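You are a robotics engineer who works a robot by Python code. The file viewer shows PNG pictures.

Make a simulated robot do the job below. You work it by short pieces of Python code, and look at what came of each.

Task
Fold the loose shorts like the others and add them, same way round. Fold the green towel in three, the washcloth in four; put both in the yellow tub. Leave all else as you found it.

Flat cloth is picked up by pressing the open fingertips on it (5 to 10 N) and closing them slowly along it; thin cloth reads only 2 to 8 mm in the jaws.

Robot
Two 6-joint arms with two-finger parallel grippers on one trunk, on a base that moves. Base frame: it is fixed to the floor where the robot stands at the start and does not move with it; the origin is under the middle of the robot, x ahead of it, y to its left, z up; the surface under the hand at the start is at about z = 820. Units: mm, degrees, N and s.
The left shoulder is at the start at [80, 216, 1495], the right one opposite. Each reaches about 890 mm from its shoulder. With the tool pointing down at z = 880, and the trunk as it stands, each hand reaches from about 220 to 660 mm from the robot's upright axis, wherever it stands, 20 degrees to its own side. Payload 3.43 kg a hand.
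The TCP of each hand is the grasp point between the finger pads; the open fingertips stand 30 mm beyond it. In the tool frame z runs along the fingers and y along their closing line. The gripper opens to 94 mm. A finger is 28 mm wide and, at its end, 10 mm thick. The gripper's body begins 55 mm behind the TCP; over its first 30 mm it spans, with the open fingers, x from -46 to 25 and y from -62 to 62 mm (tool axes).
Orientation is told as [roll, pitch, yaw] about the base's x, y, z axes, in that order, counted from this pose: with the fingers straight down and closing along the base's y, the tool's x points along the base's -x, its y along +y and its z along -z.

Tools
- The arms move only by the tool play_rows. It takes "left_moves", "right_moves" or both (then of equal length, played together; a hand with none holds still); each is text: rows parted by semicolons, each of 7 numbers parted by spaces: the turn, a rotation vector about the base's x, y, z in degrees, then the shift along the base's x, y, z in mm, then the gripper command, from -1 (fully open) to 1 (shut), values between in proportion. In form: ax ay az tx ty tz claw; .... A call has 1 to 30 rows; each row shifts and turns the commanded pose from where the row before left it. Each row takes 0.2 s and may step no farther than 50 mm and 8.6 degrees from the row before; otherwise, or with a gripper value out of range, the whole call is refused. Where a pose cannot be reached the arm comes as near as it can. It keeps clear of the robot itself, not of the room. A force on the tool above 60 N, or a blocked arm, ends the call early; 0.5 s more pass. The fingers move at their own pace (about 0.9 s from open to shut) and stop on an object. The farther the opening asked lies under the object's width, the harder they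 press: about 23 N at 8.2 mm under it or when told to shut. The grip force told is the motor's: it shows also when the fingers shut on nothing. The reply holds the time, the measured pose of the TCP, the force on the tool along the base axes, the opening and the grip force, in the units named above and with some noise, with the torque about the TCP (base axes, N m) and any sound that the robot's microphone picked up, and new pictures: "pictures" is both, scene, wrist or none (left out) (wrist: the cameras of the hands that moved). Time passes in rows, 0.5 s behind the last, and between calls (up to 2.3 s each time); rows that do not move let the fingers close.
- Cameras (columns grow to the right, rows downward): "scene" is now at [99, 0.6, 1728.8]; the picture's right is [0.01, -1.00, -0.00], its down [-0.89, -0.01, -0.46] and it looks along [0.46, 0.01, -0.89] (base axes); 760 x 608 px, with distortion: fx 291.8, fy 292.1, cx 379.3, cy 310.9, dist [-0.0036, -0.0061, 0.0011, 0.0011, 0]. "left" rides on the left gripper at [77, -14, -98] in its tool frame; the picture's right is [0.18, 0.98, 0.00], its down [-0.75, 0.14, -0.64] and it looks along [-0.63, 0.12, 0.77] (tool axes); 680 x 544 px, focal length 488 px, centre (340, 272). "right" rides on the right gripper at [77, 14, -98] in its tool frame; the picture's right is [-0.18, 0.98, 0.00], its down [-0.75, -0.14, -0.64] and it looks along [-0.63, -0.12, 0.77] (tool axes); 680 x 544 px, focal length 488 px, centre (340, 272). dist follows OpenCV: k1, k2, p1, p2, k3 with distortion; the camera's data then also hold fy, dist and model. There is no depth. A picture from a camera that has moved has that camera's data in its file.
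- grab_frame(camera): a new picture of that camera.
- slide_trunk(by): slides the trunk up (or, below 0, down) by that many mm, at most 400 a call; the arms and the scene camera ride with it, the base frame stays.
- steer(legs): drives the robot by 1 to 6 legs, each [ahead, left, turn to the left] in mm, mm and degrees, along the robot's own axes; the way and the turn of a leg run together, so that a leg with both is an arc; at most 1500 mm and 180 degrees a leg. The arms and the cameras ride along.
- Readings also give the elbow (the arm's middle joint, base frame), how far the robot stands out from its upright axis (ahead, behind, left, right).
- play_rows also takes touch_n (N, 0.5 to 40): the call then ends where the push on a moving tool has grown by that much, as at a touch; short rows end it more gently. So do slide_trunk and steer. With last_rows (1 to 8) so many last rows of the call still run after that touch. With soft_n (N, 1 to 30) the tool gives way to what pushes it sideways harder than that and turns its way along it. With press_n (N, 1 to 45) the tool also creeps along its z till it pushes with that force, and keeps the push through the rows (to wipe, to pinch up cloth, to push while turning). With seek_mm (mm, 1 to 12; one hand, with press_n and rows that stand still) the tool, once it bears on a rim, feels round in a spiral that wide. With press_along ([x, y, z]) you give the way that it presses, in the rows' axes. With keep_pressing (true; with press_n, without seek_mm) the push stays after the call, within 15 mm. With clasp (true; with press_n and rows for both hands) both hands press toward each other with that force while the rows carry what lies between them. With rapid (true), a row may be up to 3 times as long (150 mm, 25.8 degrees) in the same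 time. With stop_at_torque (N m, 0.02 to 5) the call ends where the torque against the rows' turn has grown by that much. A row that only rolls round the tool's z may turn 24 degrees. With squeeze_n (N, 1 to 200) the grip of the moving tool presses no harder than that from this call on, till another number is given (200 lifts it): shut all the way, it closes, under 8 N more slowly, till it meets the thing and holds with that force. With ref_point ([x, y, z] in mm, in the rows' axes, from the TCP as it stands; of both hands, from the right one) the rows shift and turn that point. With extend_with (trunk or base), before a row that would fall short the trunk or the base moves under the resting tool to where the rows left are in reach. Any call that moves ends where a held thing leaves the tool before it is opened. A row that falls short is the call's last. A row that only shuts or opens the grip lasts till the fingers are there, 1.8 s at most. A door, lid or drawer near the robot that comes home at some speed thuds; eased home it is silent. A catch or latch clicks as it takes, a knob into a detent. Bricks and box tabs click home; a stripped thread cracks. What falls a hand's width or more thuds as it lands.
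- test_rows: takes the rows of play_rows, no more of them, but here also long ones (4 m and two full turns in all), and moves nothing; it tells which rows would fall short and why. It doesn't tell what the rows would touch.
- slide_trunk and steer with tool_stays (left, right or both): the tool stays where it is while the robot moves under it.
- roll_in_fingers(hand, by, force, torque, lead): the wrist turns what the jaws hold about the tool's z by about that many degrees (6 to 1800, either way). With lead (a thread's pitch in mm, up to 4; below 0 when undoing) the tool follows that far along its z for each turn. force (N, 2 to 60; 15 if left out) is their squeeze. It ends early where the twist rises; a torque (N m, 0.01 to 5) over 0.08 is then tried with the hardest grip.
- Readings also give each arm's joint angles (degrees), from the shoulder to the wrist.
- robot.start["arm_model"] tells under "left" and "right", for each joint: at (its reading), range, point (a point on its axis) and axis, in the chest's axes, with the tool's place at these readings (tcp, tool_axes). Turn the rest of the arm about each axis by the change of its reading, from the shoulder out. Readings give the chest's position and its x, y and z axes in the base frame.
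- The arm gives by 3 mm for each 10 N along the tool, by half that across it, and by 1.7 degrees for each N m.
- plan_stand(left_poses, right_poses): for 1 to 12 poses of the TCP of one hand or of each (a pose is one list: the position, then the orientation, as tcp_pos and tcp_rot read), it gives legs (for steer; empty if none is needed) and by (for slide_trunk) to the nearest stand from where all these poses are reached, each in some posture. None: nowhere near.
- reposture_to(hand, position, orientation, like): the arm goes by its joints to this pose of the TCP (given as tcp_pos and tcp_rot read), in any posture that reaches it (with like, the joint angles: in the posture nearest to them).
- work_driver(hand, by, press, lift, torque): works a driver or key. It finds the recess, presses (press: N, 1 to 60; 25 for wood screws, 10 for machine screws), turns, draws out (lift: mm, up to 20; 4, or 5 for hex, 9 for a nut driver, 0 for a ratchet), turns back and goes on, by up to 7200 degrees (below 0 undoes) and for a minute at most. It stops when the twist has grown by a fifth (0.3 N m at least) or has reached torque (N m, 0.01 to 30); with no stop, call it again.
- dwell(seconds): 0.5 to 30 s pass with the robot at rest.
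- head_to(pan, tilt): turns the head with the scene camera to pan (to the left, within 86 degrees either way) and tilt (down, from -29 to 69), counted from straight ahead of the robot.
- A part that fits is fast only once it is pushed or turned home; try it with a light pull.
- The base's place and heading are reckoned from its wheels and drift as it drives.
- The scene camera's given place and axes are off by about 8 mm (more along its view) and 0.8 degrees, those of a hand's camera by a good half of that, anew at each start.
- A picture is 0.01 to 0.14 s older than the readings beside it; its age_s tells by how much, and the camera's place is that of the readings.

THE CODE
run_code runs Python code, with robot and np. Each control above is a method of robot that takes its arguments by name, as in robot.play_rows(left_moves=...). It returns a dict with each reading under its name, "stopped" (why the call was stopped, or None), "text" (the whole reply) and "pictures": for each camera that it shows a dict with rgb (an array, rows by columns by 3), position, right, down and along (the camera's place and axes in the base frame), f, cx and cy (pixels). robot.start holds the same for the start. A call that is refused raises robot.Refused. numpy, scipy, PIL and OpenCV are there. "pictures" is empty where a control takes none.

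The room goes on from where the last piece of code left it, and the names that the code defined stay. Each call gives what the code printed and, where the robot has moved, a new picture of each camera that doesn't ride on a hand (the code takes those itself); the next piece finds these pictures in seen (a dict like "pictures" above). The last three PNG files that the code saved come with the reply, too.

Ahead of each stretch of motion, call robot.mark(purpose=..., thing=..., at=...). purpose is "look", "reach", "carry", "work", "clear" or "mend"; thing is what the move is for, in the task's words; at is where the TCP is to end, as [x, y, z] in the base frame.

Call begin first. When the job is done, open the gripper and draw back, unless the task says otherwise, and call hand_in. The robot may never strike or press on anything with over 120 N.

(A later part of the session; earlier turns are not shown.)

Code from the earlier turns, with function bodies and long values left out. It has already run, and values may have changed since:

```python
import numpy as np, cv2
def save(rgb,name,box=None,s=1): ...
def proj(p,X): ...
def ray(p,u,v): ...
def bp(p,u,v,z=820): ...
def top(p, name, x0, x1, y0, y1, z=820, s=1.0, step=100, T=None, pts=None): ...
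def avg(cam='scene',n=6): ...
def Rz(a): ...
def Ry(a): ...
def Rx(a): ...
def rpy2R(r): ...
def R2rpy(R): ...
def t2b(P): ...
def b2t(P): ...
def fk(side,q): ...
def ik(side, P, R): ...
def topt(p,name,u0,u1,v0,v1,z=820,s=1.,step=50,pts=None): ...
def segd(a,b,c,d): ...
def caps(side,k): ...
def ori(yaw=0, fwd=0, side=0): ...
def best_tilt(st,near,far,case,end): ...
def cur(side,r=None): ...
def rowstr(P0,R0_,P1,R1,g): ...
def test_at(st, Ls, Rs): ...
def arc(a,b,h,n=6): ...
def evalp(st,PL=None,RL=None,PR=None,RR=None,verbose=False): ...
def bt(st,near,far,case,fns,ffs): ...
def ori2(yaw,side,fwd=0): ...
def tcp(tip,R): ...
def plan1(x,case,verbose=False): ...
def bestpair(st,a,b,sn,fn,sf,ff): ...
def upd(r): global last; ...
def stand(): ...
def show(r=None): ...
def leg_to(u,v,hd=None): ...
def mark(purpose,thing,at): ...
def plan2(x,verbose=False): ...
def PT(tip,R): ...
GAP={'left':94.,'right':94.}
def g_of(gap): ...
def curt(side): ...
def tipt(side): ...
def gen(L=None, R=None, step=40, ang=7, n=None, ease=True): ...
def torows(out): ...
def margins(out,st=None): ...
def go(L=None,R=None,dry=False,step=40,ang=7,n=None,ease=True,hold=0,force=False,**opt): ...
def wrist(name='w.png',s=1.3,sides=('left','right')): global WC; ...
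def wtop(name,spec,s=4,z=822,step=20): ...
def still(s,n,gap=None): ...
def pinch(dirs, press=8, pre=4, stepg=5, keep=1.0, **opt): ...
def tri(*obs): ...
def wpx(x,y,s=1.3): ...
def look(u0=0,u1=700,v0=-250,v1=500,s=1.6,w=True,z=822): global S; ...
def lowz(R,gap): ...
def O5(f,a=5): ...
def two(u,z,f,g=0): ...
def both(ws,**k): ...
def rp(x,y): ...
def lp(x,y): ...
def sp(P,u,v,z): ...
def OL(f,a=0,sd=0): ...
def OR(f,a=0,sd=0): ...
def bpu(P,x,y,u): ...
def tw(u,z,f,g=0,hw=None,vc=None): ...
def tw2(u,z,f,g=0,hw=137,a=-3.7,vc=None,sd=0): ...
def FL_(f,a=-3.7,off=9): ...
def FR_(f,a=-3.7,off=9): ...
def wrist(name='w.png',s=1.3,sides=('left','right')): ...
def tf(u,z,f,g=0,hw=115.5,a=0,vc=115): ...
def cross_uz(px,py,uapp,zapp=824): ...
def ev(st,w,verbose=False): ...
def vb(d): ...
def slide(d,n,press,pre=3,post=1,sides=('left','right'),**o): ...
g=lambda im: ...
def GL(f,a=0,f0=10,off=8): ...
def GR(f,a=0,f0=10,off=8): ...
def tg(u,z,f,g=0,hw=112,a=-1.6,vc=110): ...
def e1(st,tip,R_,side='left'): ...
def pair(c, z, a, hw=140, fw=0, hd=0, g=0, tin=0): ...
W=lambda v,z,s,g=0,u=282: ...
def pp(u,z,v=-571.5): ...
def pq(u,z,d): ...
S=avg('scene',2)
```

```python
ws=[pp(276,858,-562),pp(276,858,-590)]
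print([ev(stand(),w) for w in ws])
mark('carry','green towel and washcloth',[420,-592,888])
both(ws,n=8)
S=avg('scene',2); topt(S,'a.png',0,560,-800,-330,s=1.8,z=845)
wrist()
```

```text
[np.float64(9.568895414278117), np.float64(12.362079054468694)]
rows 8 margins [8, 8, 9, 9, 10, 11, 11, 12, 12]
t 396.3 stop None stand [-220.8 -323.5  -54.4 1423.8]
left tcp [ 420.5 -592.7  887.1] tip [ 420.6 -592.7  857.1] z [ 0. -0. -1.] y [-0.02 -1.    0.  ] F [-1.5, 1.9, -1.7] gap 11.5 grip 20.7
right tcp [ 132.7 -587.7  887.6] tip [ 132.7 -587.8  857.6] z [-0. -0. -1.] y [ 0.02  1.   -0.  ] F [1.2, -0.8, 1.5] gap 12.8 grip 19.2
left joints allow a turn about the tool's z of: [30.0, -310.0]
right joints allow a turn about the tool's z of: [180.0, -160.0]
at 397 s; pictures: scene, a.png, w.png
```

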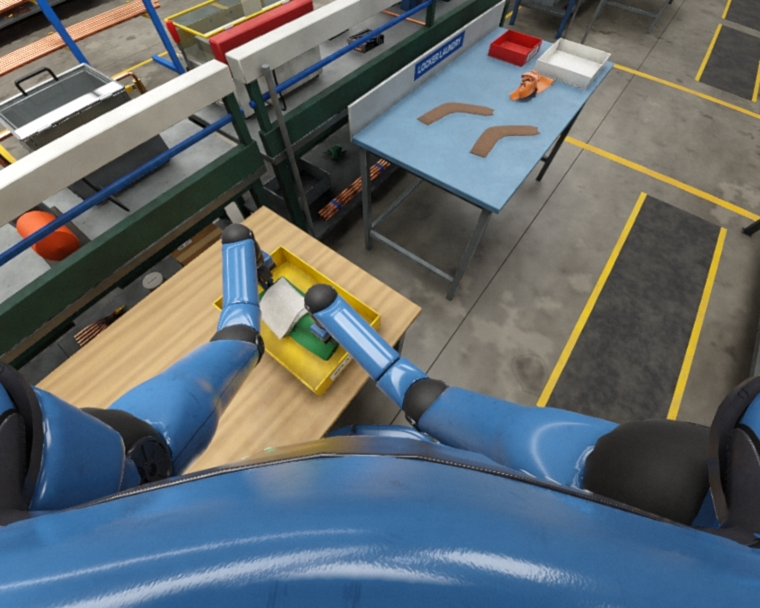

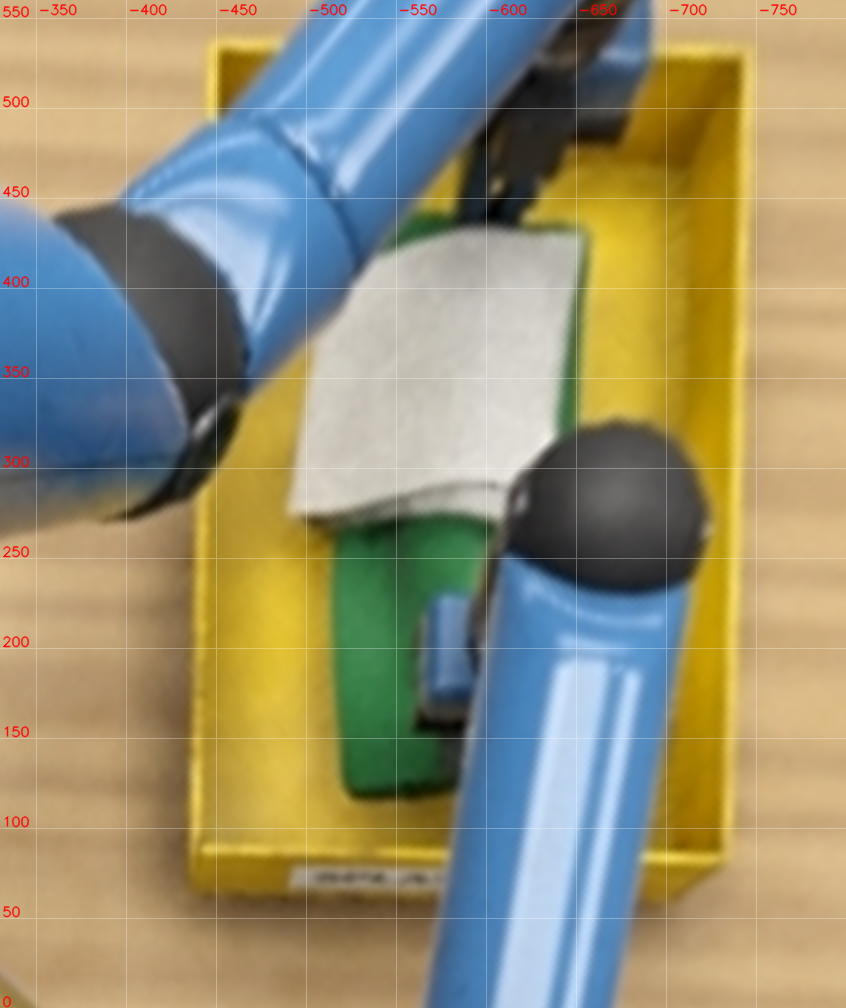

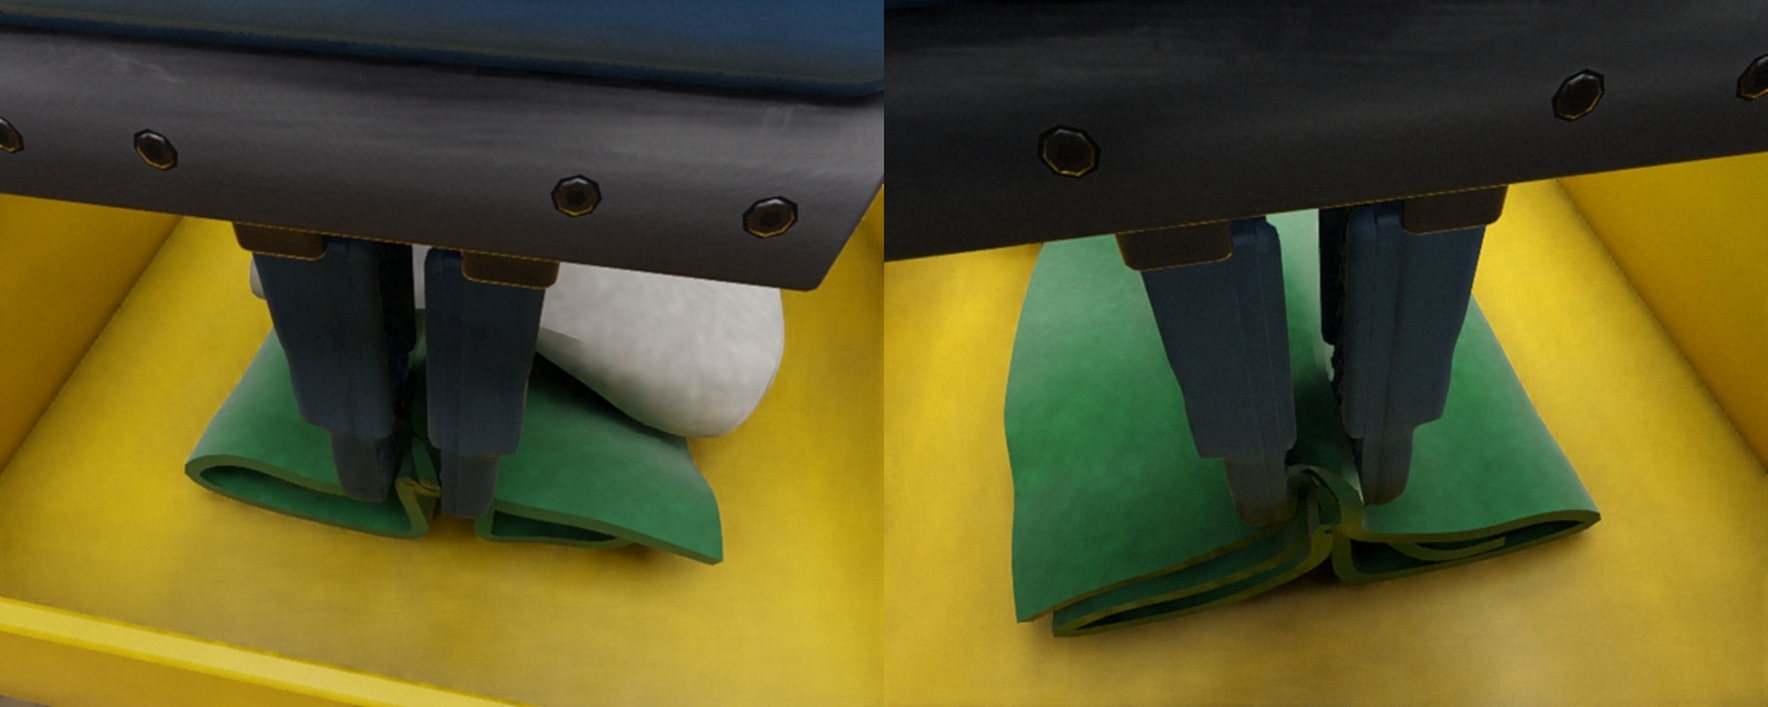

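```python
ws=[pp(276,851,-596),pp(276,843,-600)]
mark('carry','green towel and washcloth',[420,-602,873])
both(ws,n=5)
S=avg('scene',2); topt(S,'a.png',0,560,-800,-330,s=1.8,z=840)
wrist()
```

```text
rows 5 margins [12, 13, 13, 13, 13, 13]
t 397.8 stop None stand [-220.8 -323.5  -54.4 1424. ]
left tcp [ 419.2 -601.9  875.6] tip [ 419.3 -601.9  845.6] z [ 0. -0. -1.] y [-0.02 -1.   -0.  ] F [-1.8, 0.6, 4.8] gap 11.5 grip 21.0
right tcp [ 132.6 -598.1  876.2] tip [ 132.8 -597.8  846.2] z [ 0.01  0.01 -1.  ] y [0.02 1.   0.01] F [2.2, -0.4, 6.3] gap 12.8 grip 18.7
left joints allow a turn about the tool's z of: [30.0, -310.0]
right joints allow a turn about the tool's z of: [180.0, -160.0]
at 398 s; pictures: scene, a.png, w.png
```

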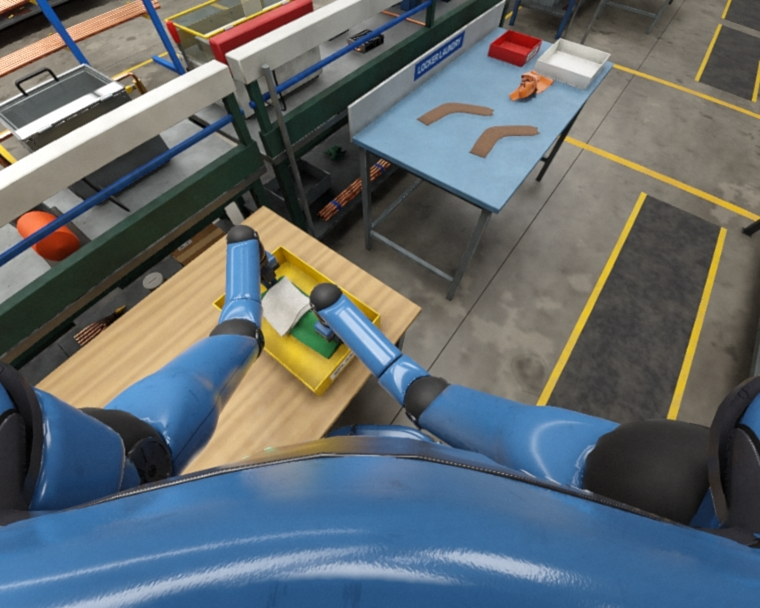

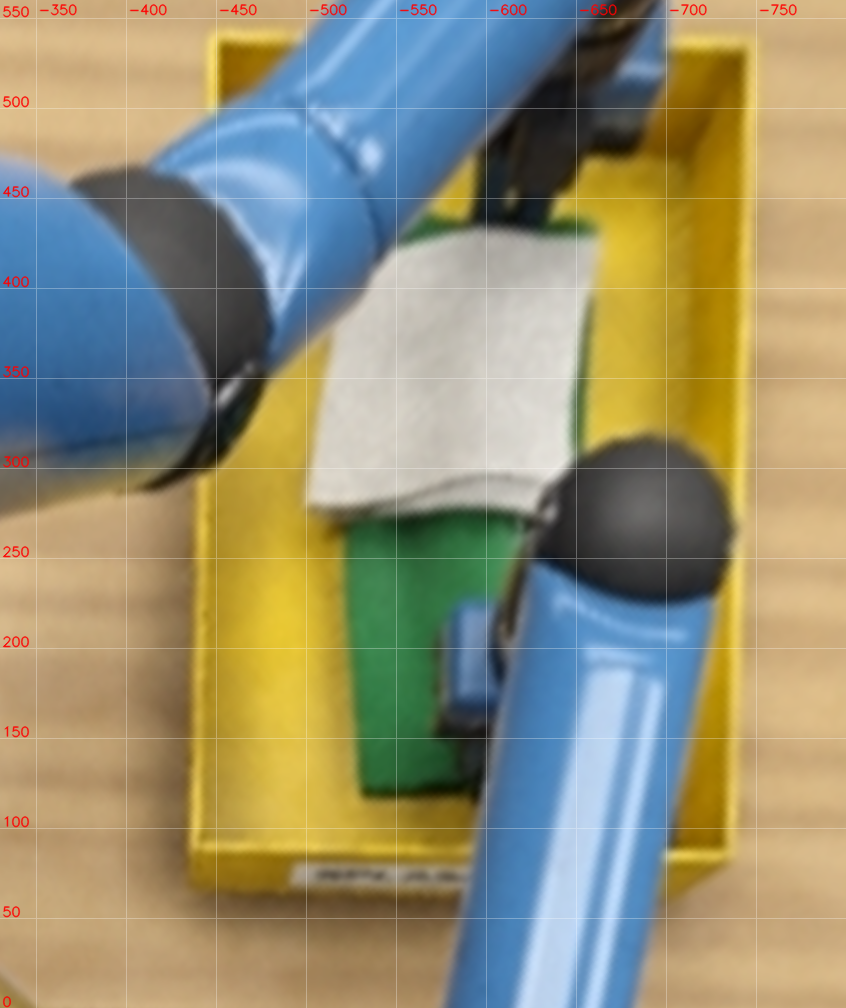

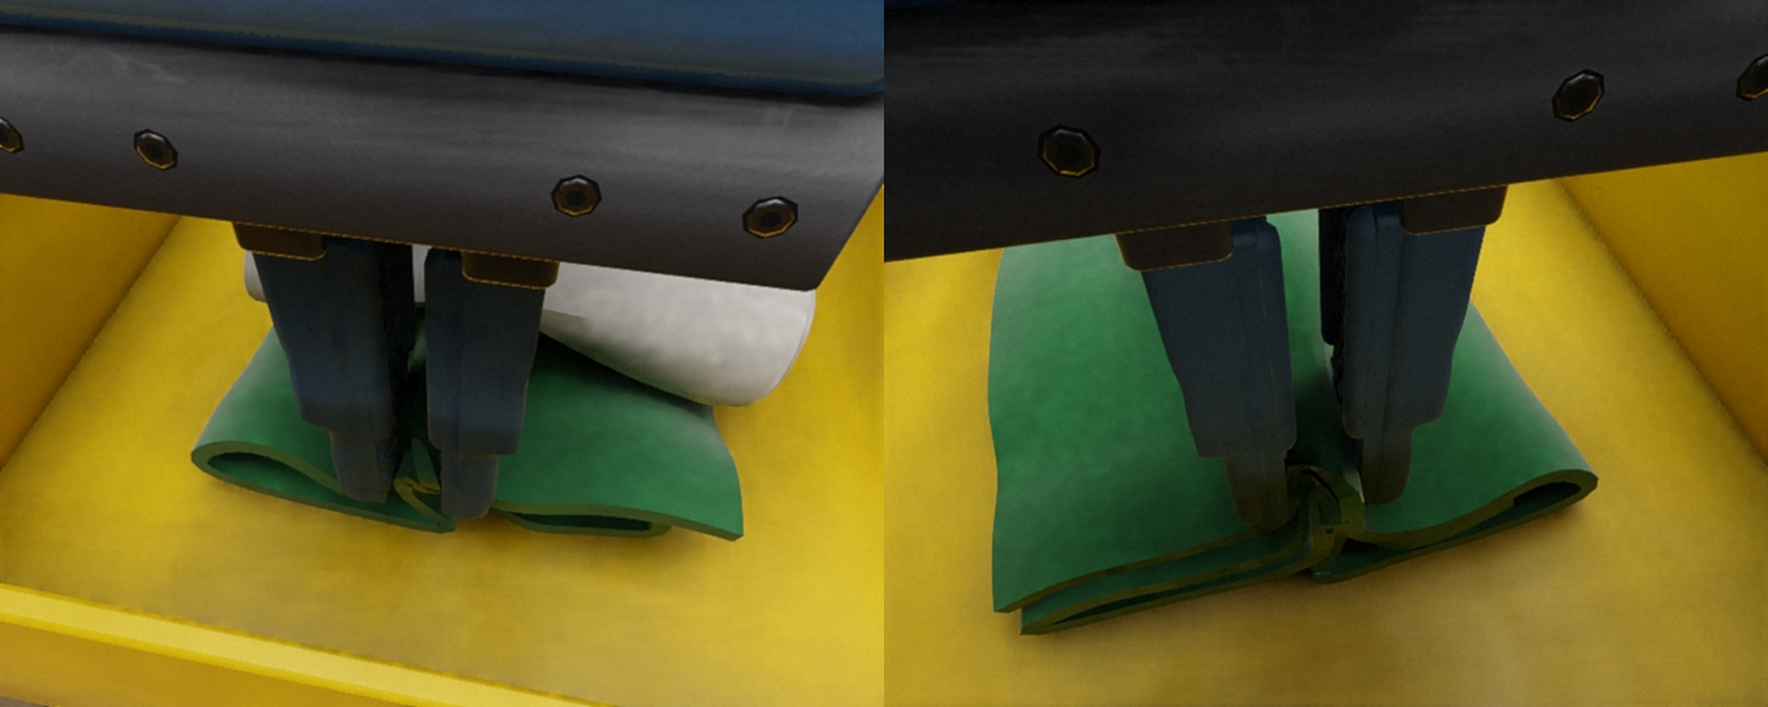

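```python
ws=[pp(276,849,-593),pp(276,849,-572)]
mark('carry','green towel and washcloth',[420,-574,879])
both(ws,n=7)
S=avg('scene',2); topt(S,'a.png',0,560,-800,-330,s=1.8,z=840)
wrist()
```

```text
rows 7 margins [14, 13, 13, 13, 12, 12, 11, 11]
t 399.7 stop None stand [-220.8 -323.5  -54.4 1423.8]
left tcp [ 420.6 -574.9  876.5] tip [ 420.6 -574.9  846.5] z [-0. -0. -1.] y [-0.02 -1.    0.  ] F [-2.6, -3.5, 0.6] gap 11.5 grip 21.0
right tcp [ 131.2 -569.4  876.1] tip [ 131.1 -569.6  846.1] z [-0.   -0.01 -1.  ] y [ 0.02  1.   -0.01] F [1.8, -0.4, 2.0] gap 12.8 grip 18.9
left joints allow a turn about the tool's z of: [20.0, -310.0]
right joints allow a turn about the tool's z of: [170.0, -160.0]
at 400 s; pictures: scene, a.png, w.png
```

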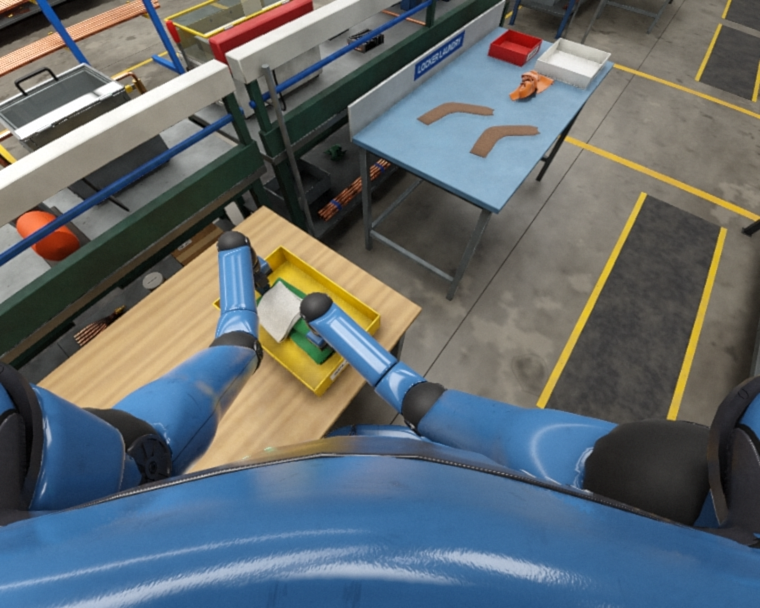

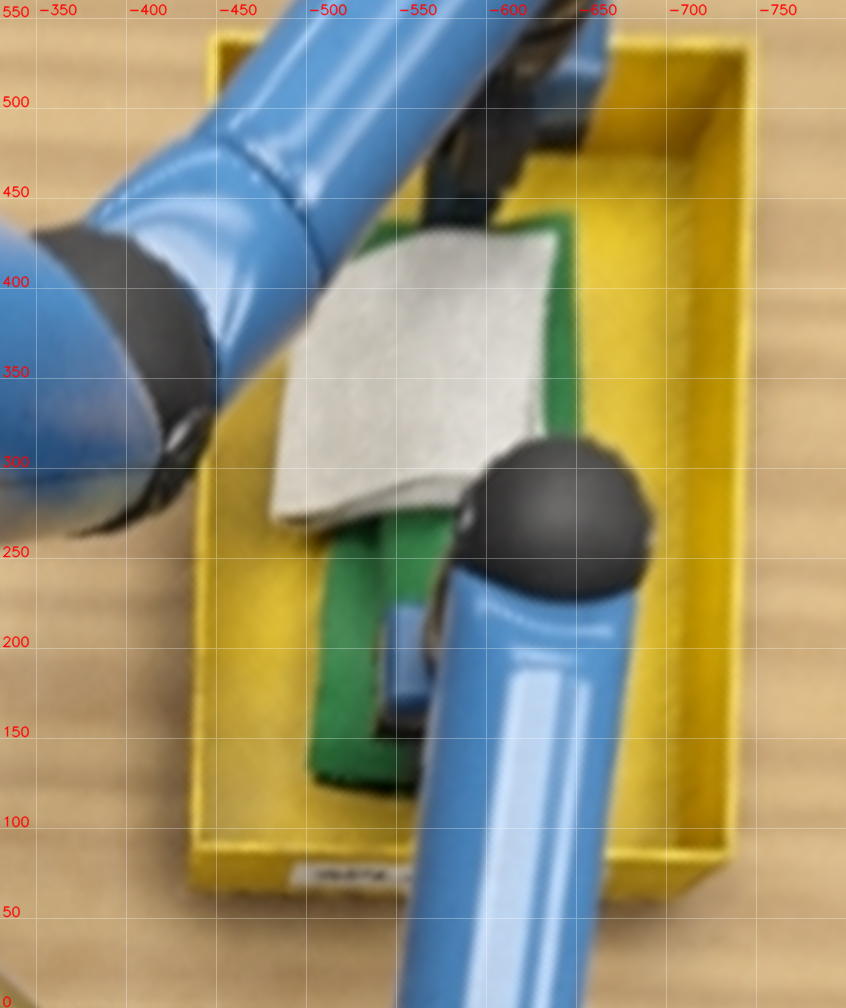

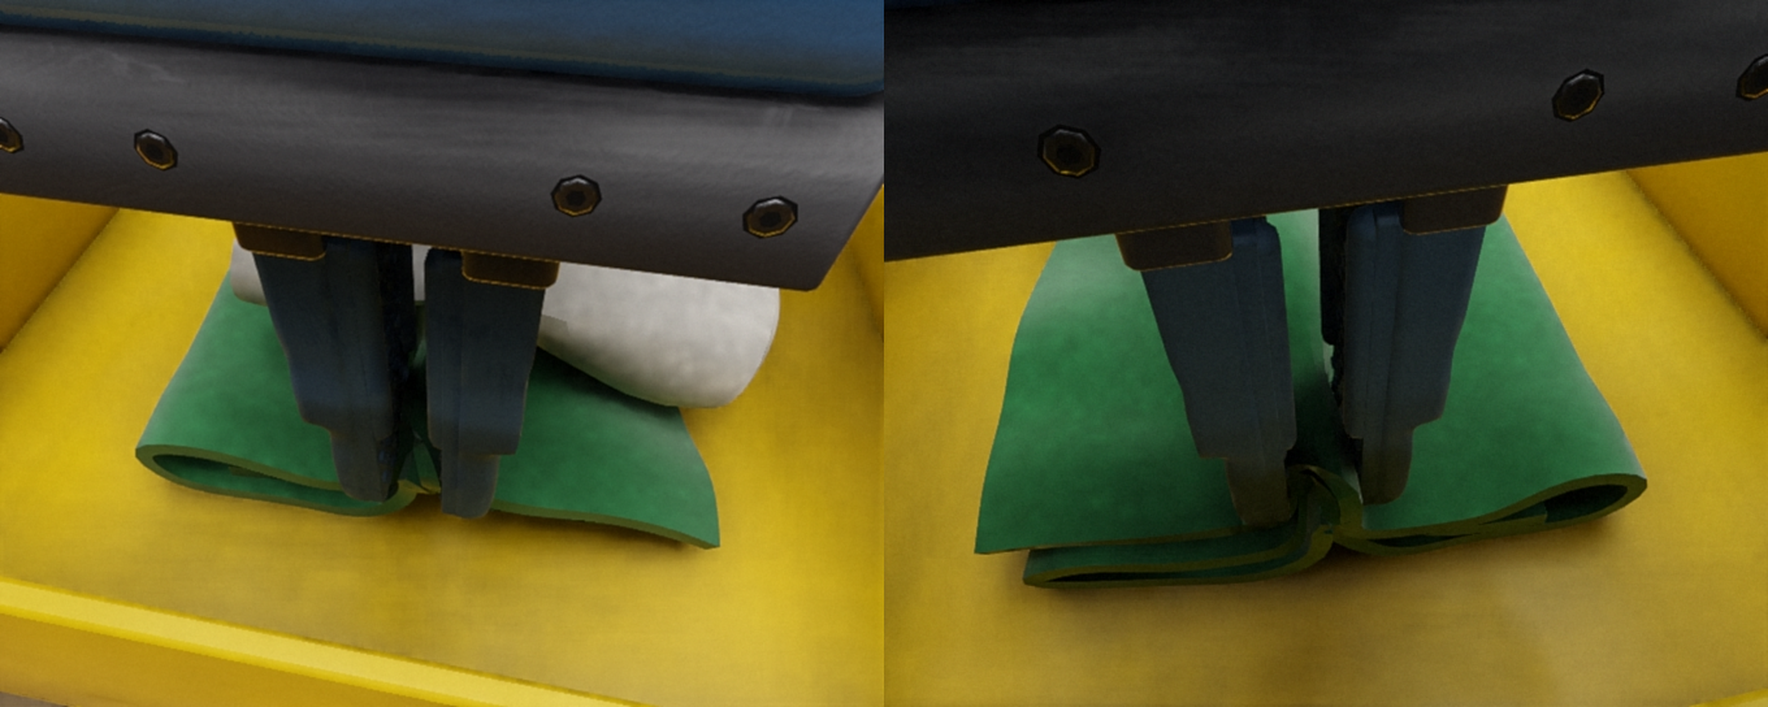

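```python
mark('work','green towel',[420,-585,866])
both([pp(276,846,-583)],n=3)
def spread(sides,g0,g1,n=12,press=4,pre=2,post=2,dv=None):
    kw={}
    for c in sides:
        s=vb([0,(dv or {}).get(c,0),0])/n
        gs=np.linspace(g0[c] if isinstance(g0,dict) else g0,g1,n+1)[1:]
        kw[c+'_moves']=';'.join(['0 0 0 0 0 0 %.3f'%g_of(GAP[c])]*pre+['0 0 0 %.2f %.2f 0 %.3f'%(s[0],s[1],g_of(x)) for x in gs]+['0 0 0 0 0 0 %.3f'%g_of(g1)]*post)
    r=upd(robot.play_rows(**kw,press_n=press,press_along=[0,0,-1]))
    for c in sides: GAP[c]=float(g1)
    show(); return r
spread(('left','right'),12,64,n=12,press=4)
S=avg('scene',2); topt(S,'a.png',0,560,-800,-330,s=1.8,z=840)
wrist()
```

```text
rows 3 margins [10, 11, 11, 12]
t 400.7 stop None stand [-220.8 -323.5  -54.4 1423.8]
left tcp [ 420.4 -584.9  875.8] tip [ 420.4 -584.8  845.8] z [ 0.  0. -1.] y [-0.02 -1.   -0.  ] F [0.5, 1.8, 0.4] gap 11.5 grip 20.4
right tcp [ 132.4 -580.4  875.9] tip [ 132.3 -580.5  845.9] z [-0. -0. -1.] y [ 0.02  1.   -0.  ] F [0.4, 1.0, 1.8] gap 12.8 grip 18.6
left joints allow a turn about the tool's z of: [20.0, -310.0]
right joints allow a turn about the tool's z of: [170.0, -160.0]
t 418.4 stop None stand [-220.8 -323.5  -54.4 1423.8]
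left tcp [ 420.1 -586.5  867. ] tip [ 420.  -586.3  837. ] z [-0.01  0.01 -1.  ] y [-0.02 -1.   -0.01] F [-1.9, -1.7, 3.7] gap 63.4 grip 0.1
right tcp [ 131.6 -580.3  868.2] tip [ 131.6 -580.   838.2] z [-0.    0.01 -1.  ] y [0.02 1.   0.01] F [1.5, -0.1, 3.1] gap 63.6 grip 0.0
left joints allow a turn about the tool's z of: [20.0, -310.0]
right joints allow a turn about the tool's z of: [170.0, -160.0]
at 418 s; pictures: scene, a.png, w.png
```

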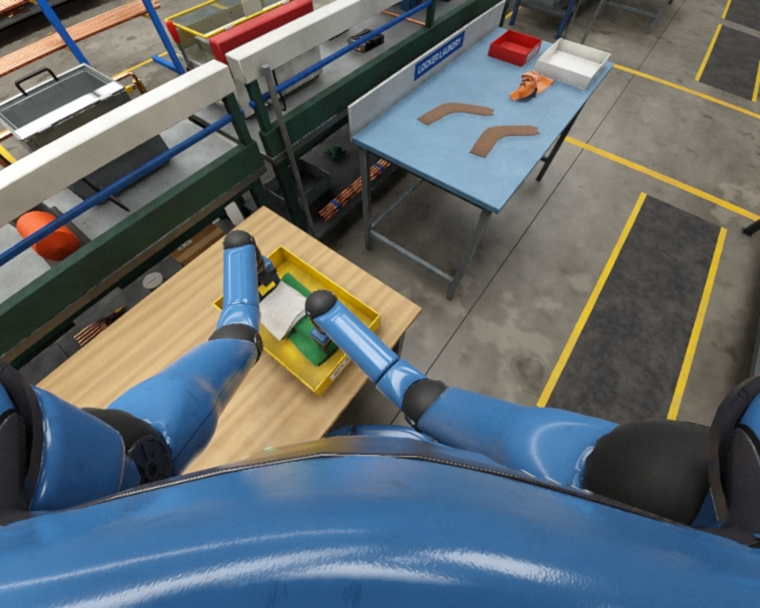

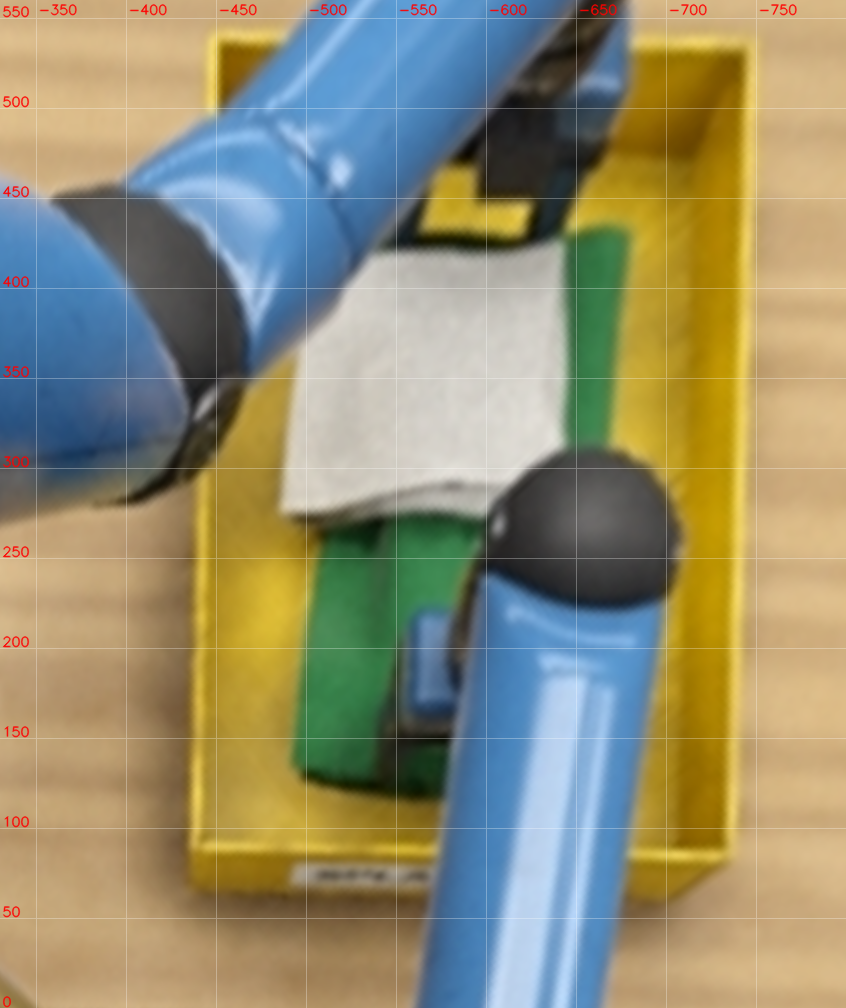

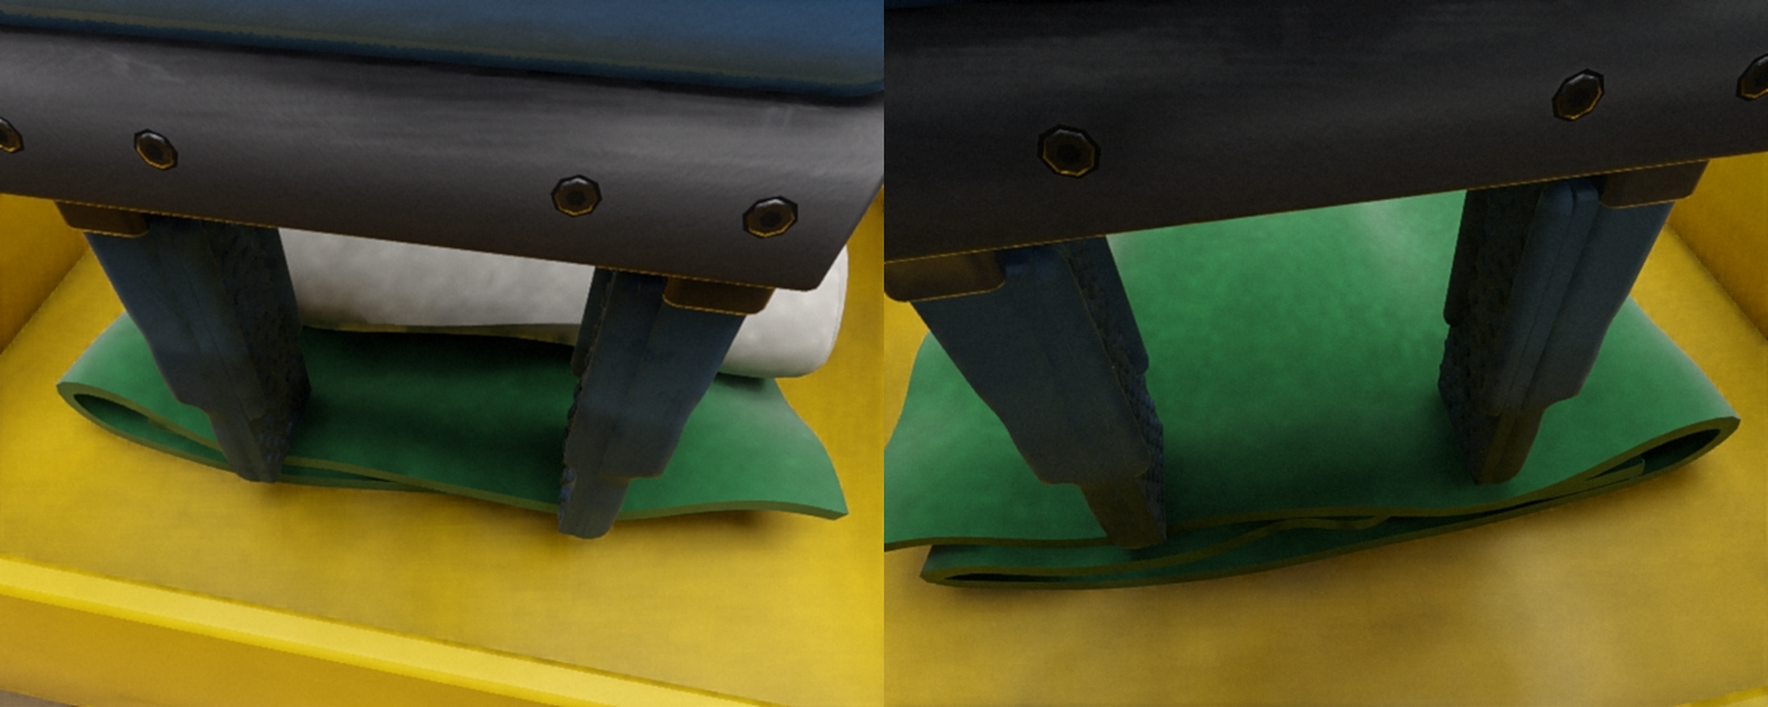

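```python
ws=[pair((276,-583),860,-91,hw=146,g=64),pair((276,-580),935,-91,hw=146,g=64)]
print([ev(stand(),w) for w in ws])
mark('clear','green towel',[422,-582,965])
both(ws,n=6)
S=avg('scene',2); topt(S,'a.png',0,560,-800,-330,s=1.8,z=840)
wrist()
```

```text
[np.float64(11.763054809453536), np.float64(6.213962123133797)]
rows 6 margins [12, 12, 12, 12, 11, 8, 6]
t 420.0 stop None stand [-220.8 -323.5  -54.4 1423.8]
left tcp [ 421.9 -581.7  963.6] tip [ 421.9 -581.7  933.6] z [ 0.  0. -1.] y [-0.02 -1.    0.  ] F [-0.4, -0.8, -2.2] gap 64.3 grip 0.1
right tcp [ 130.3 -577.5  964.4] tip [ 130.2 -577.6  934.4] z [-0. -0. -1.] y [ 0.02  1.   -0.  ] F [-0.6, 0.6, 2.3] gap 64.3 grip 0.1
left joints allow a turn about the tool's z of: [20.0, -310.0]
right joints allow a turn about the tool's z of: [170.0, -160.0]
at 420 s; pictures: scene, a.png, w.png
```

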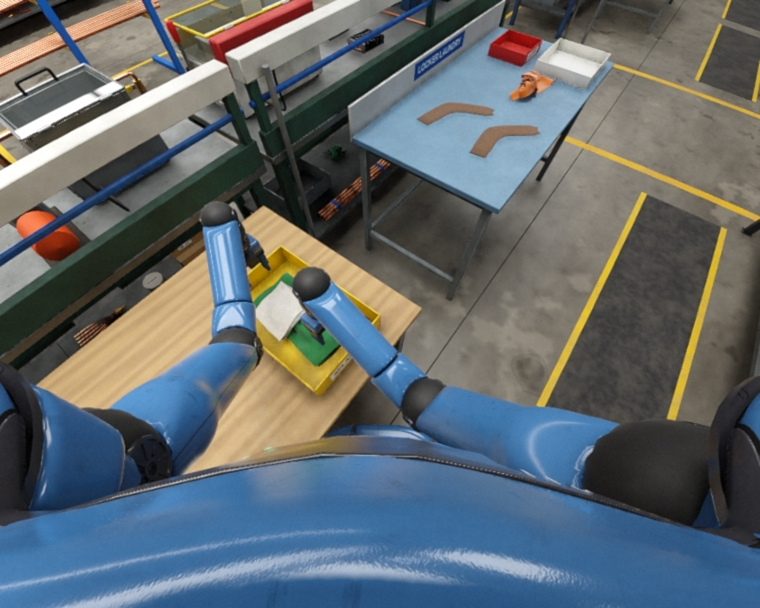

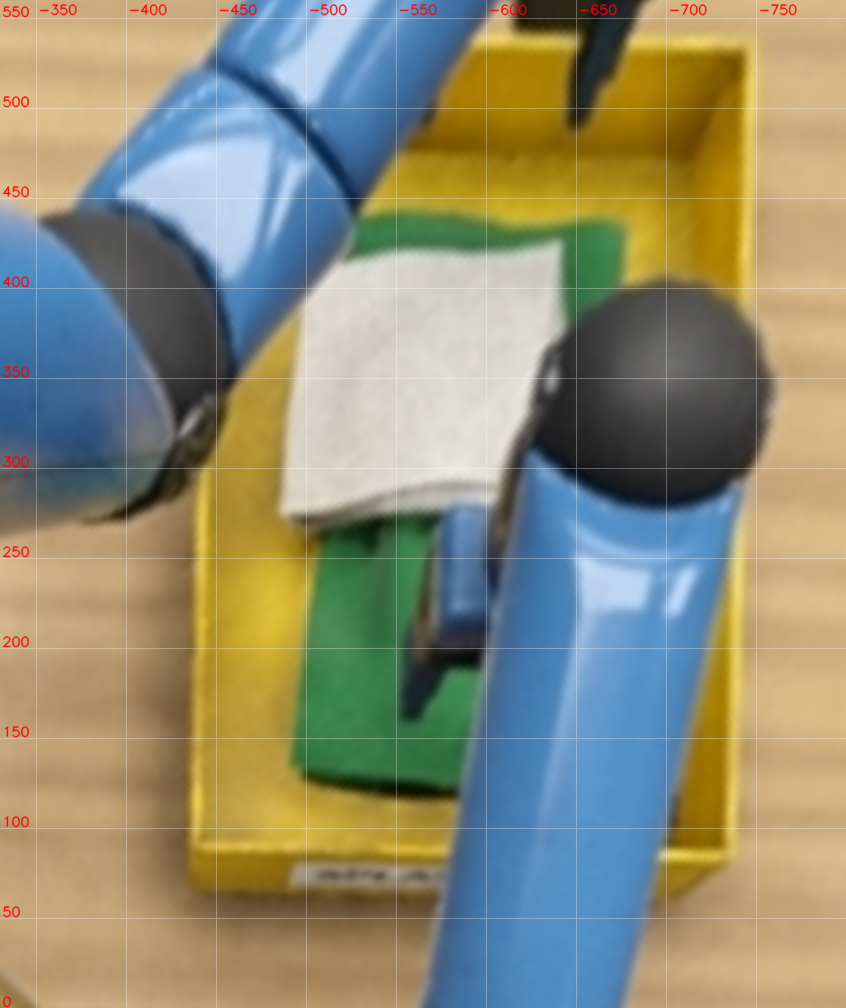

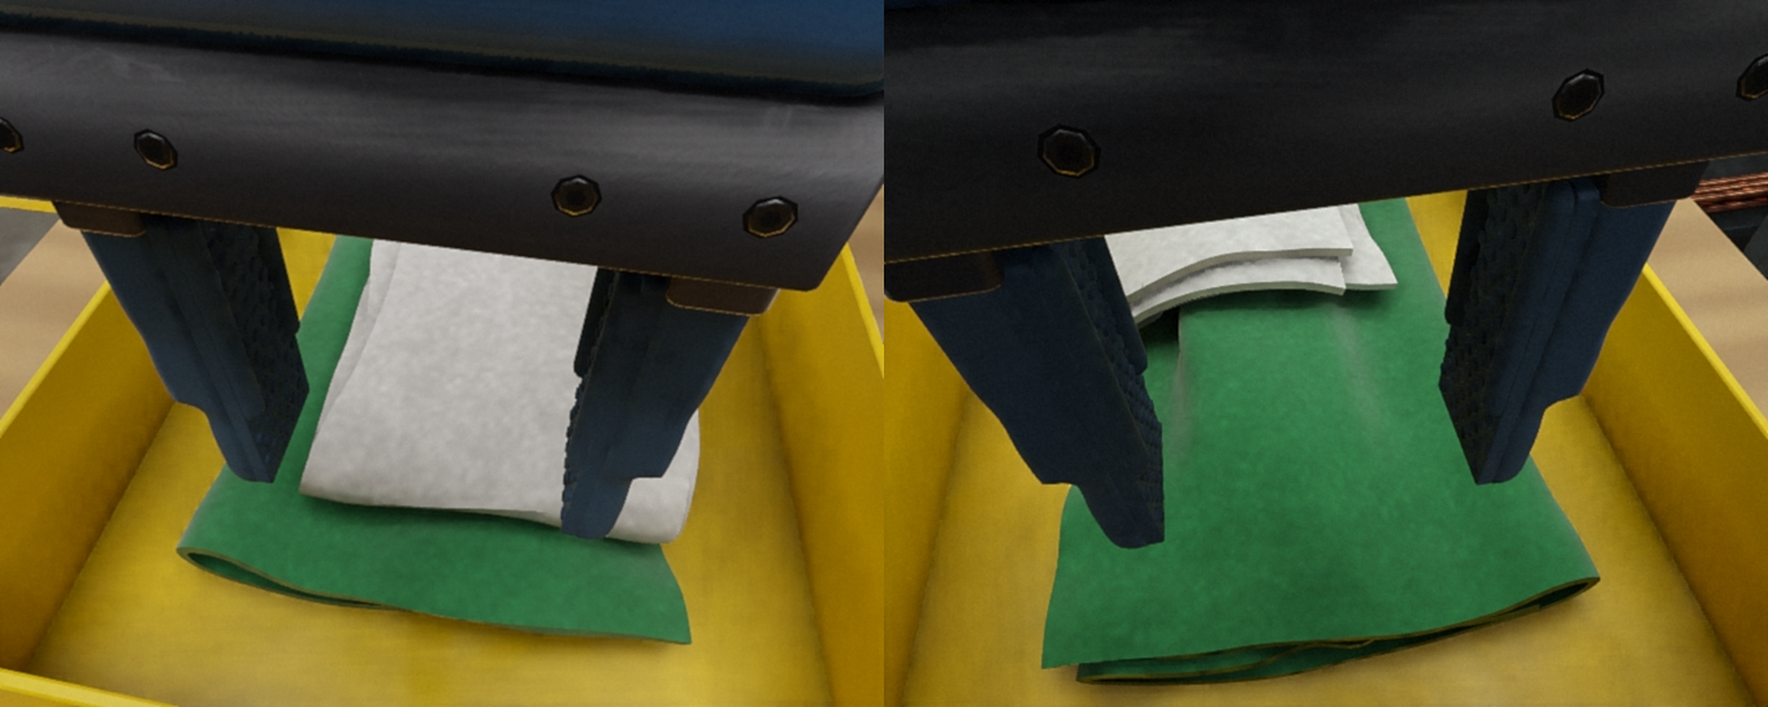

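```python
a=topt(WC['right'],None,100,380,-700,-460,z=840,s=3.2,step=20)
b=topt(WC['left'],None,190,470,-700,-460,z=843,s=3.2,step=20)
save(np.hstack([a,b]),'b.png')
from PIL import Image
im=WC['right']['rgb'][::-1,::-1]
Image.fromarray(g(im)[130:420,130:500]).resize((1480,1160),Image.LANCZOS).save('c.png')
```

```text
at 420 s; pictures: b.png, c.png
```

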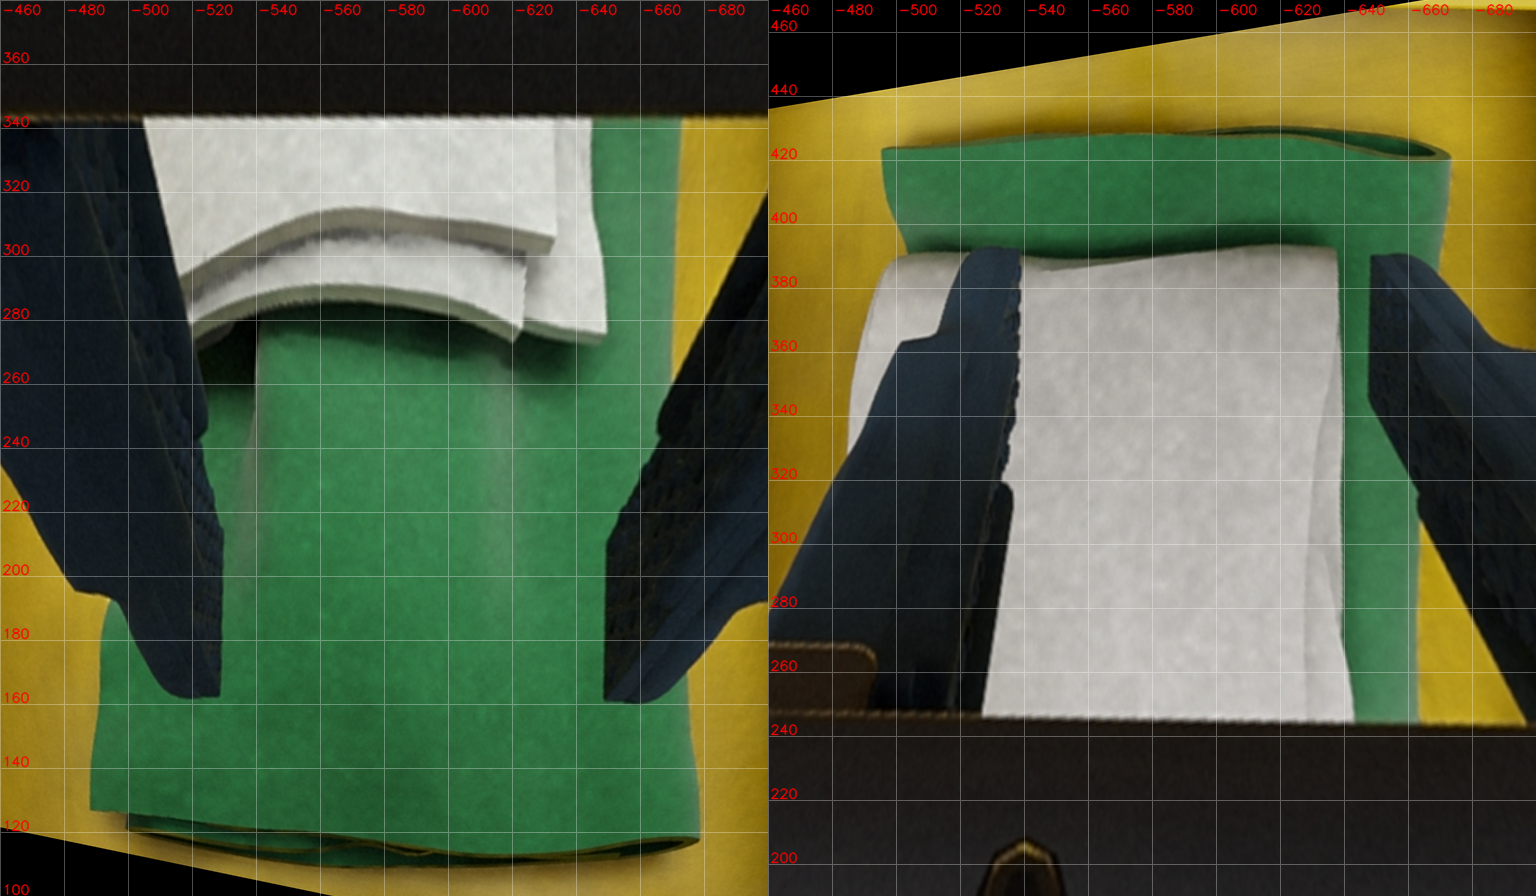

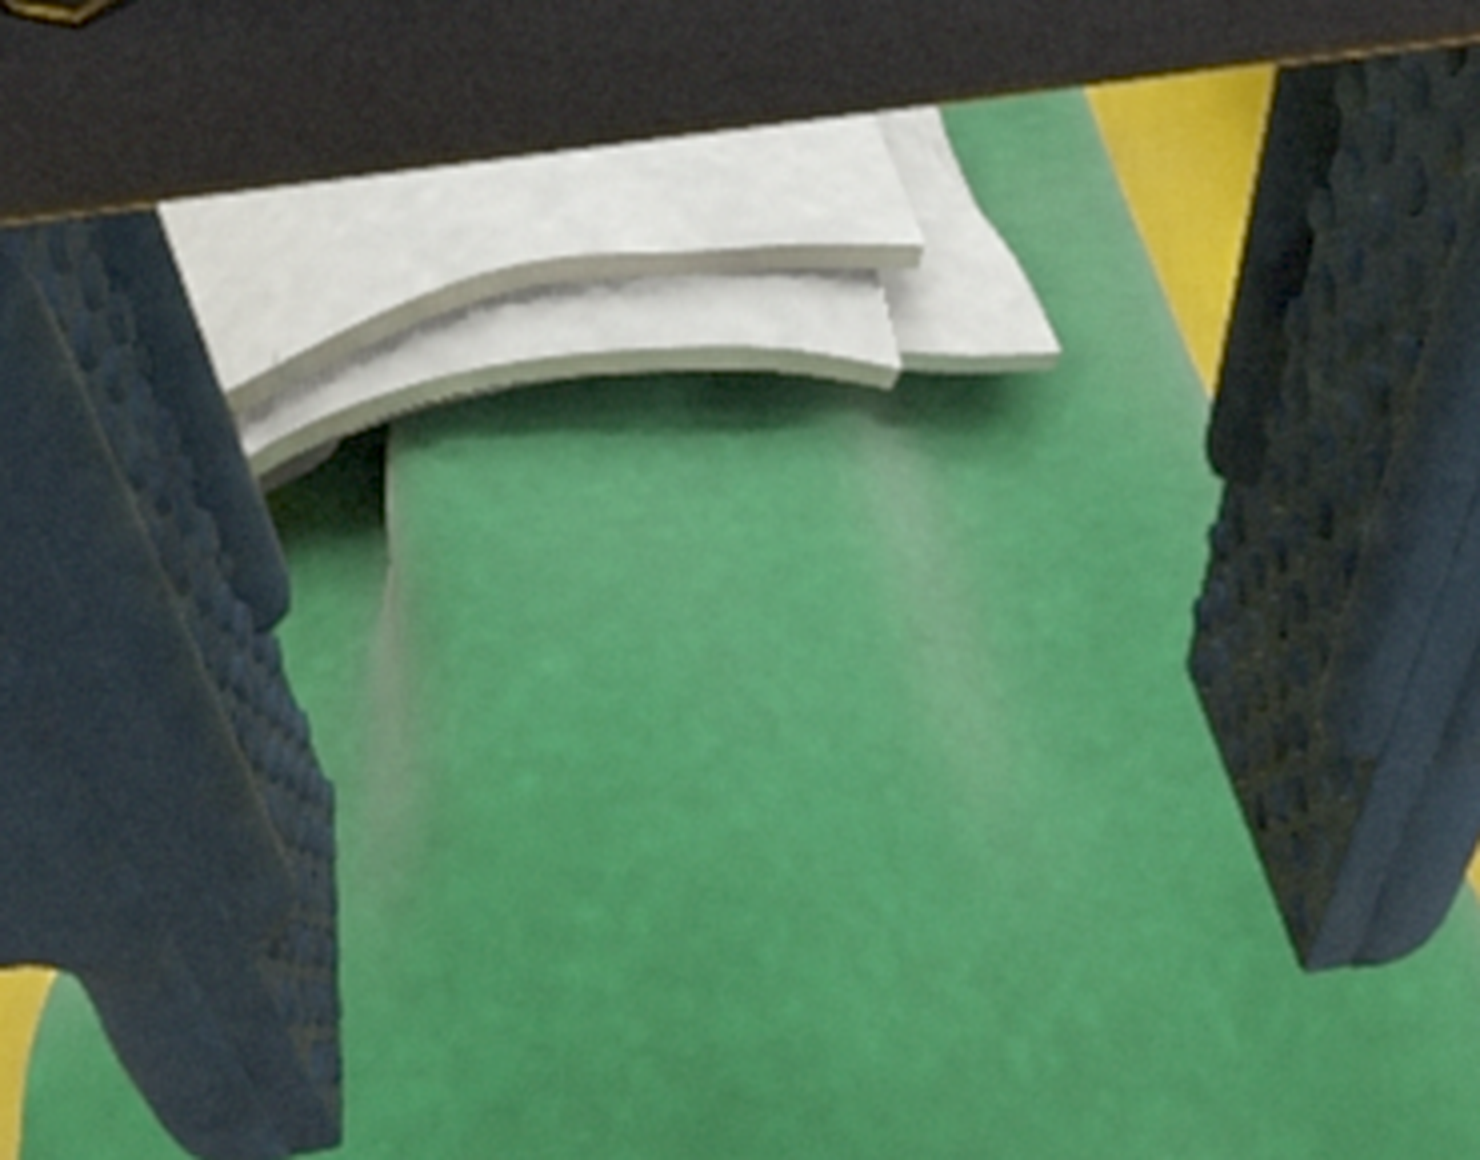

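```python
Rr=pp(276,847)[1][1]
wp=[(np.array([215,-562,905.]),Rr,58),(np.array([241,-556,868.]),Rr,56),(np.array([241,-556,852.]),Rr,56)]
print([e1(stand(),w[0],Rr,'right') for w in wp])
mark('reach','green towel',[241,-556,882])
go(R=wp,n=7)
wrist()
a=topt(WC['right'],None,180,340,-680,-460,z=838,s=4,step=20); save(a,'b.png')
```

```text
[9, 4, 0]
rows 7 margins [6, 8, 9, 6, 3, 1, 2, 0]
t 422.0 stop None stand [-220.8 -323.5  -54.4 1423.9]
left tcp [ 421.8 -581.5  963.3] tip [ 421.8 -581.5  933.3] z [ 0.  0. -1.] y [-0.02 -1.    0.  ] F [-1.0, -2.1, -2.1] gap 64.3 grip 0.1
right tcp [ 241.  -556.2  882.5] tip [ 241.  -556.4  852.5] z [-0.   -0.01 -1.  ] y [ 0.02  1.   -0.01] F [0.0, 1.3, 4.3] gap 55.0 grip 0.1
right joints allow a turn about the tool's z of: [170.0, -170.0]
at 422 s; pictures: scene, w.png, b.png
```

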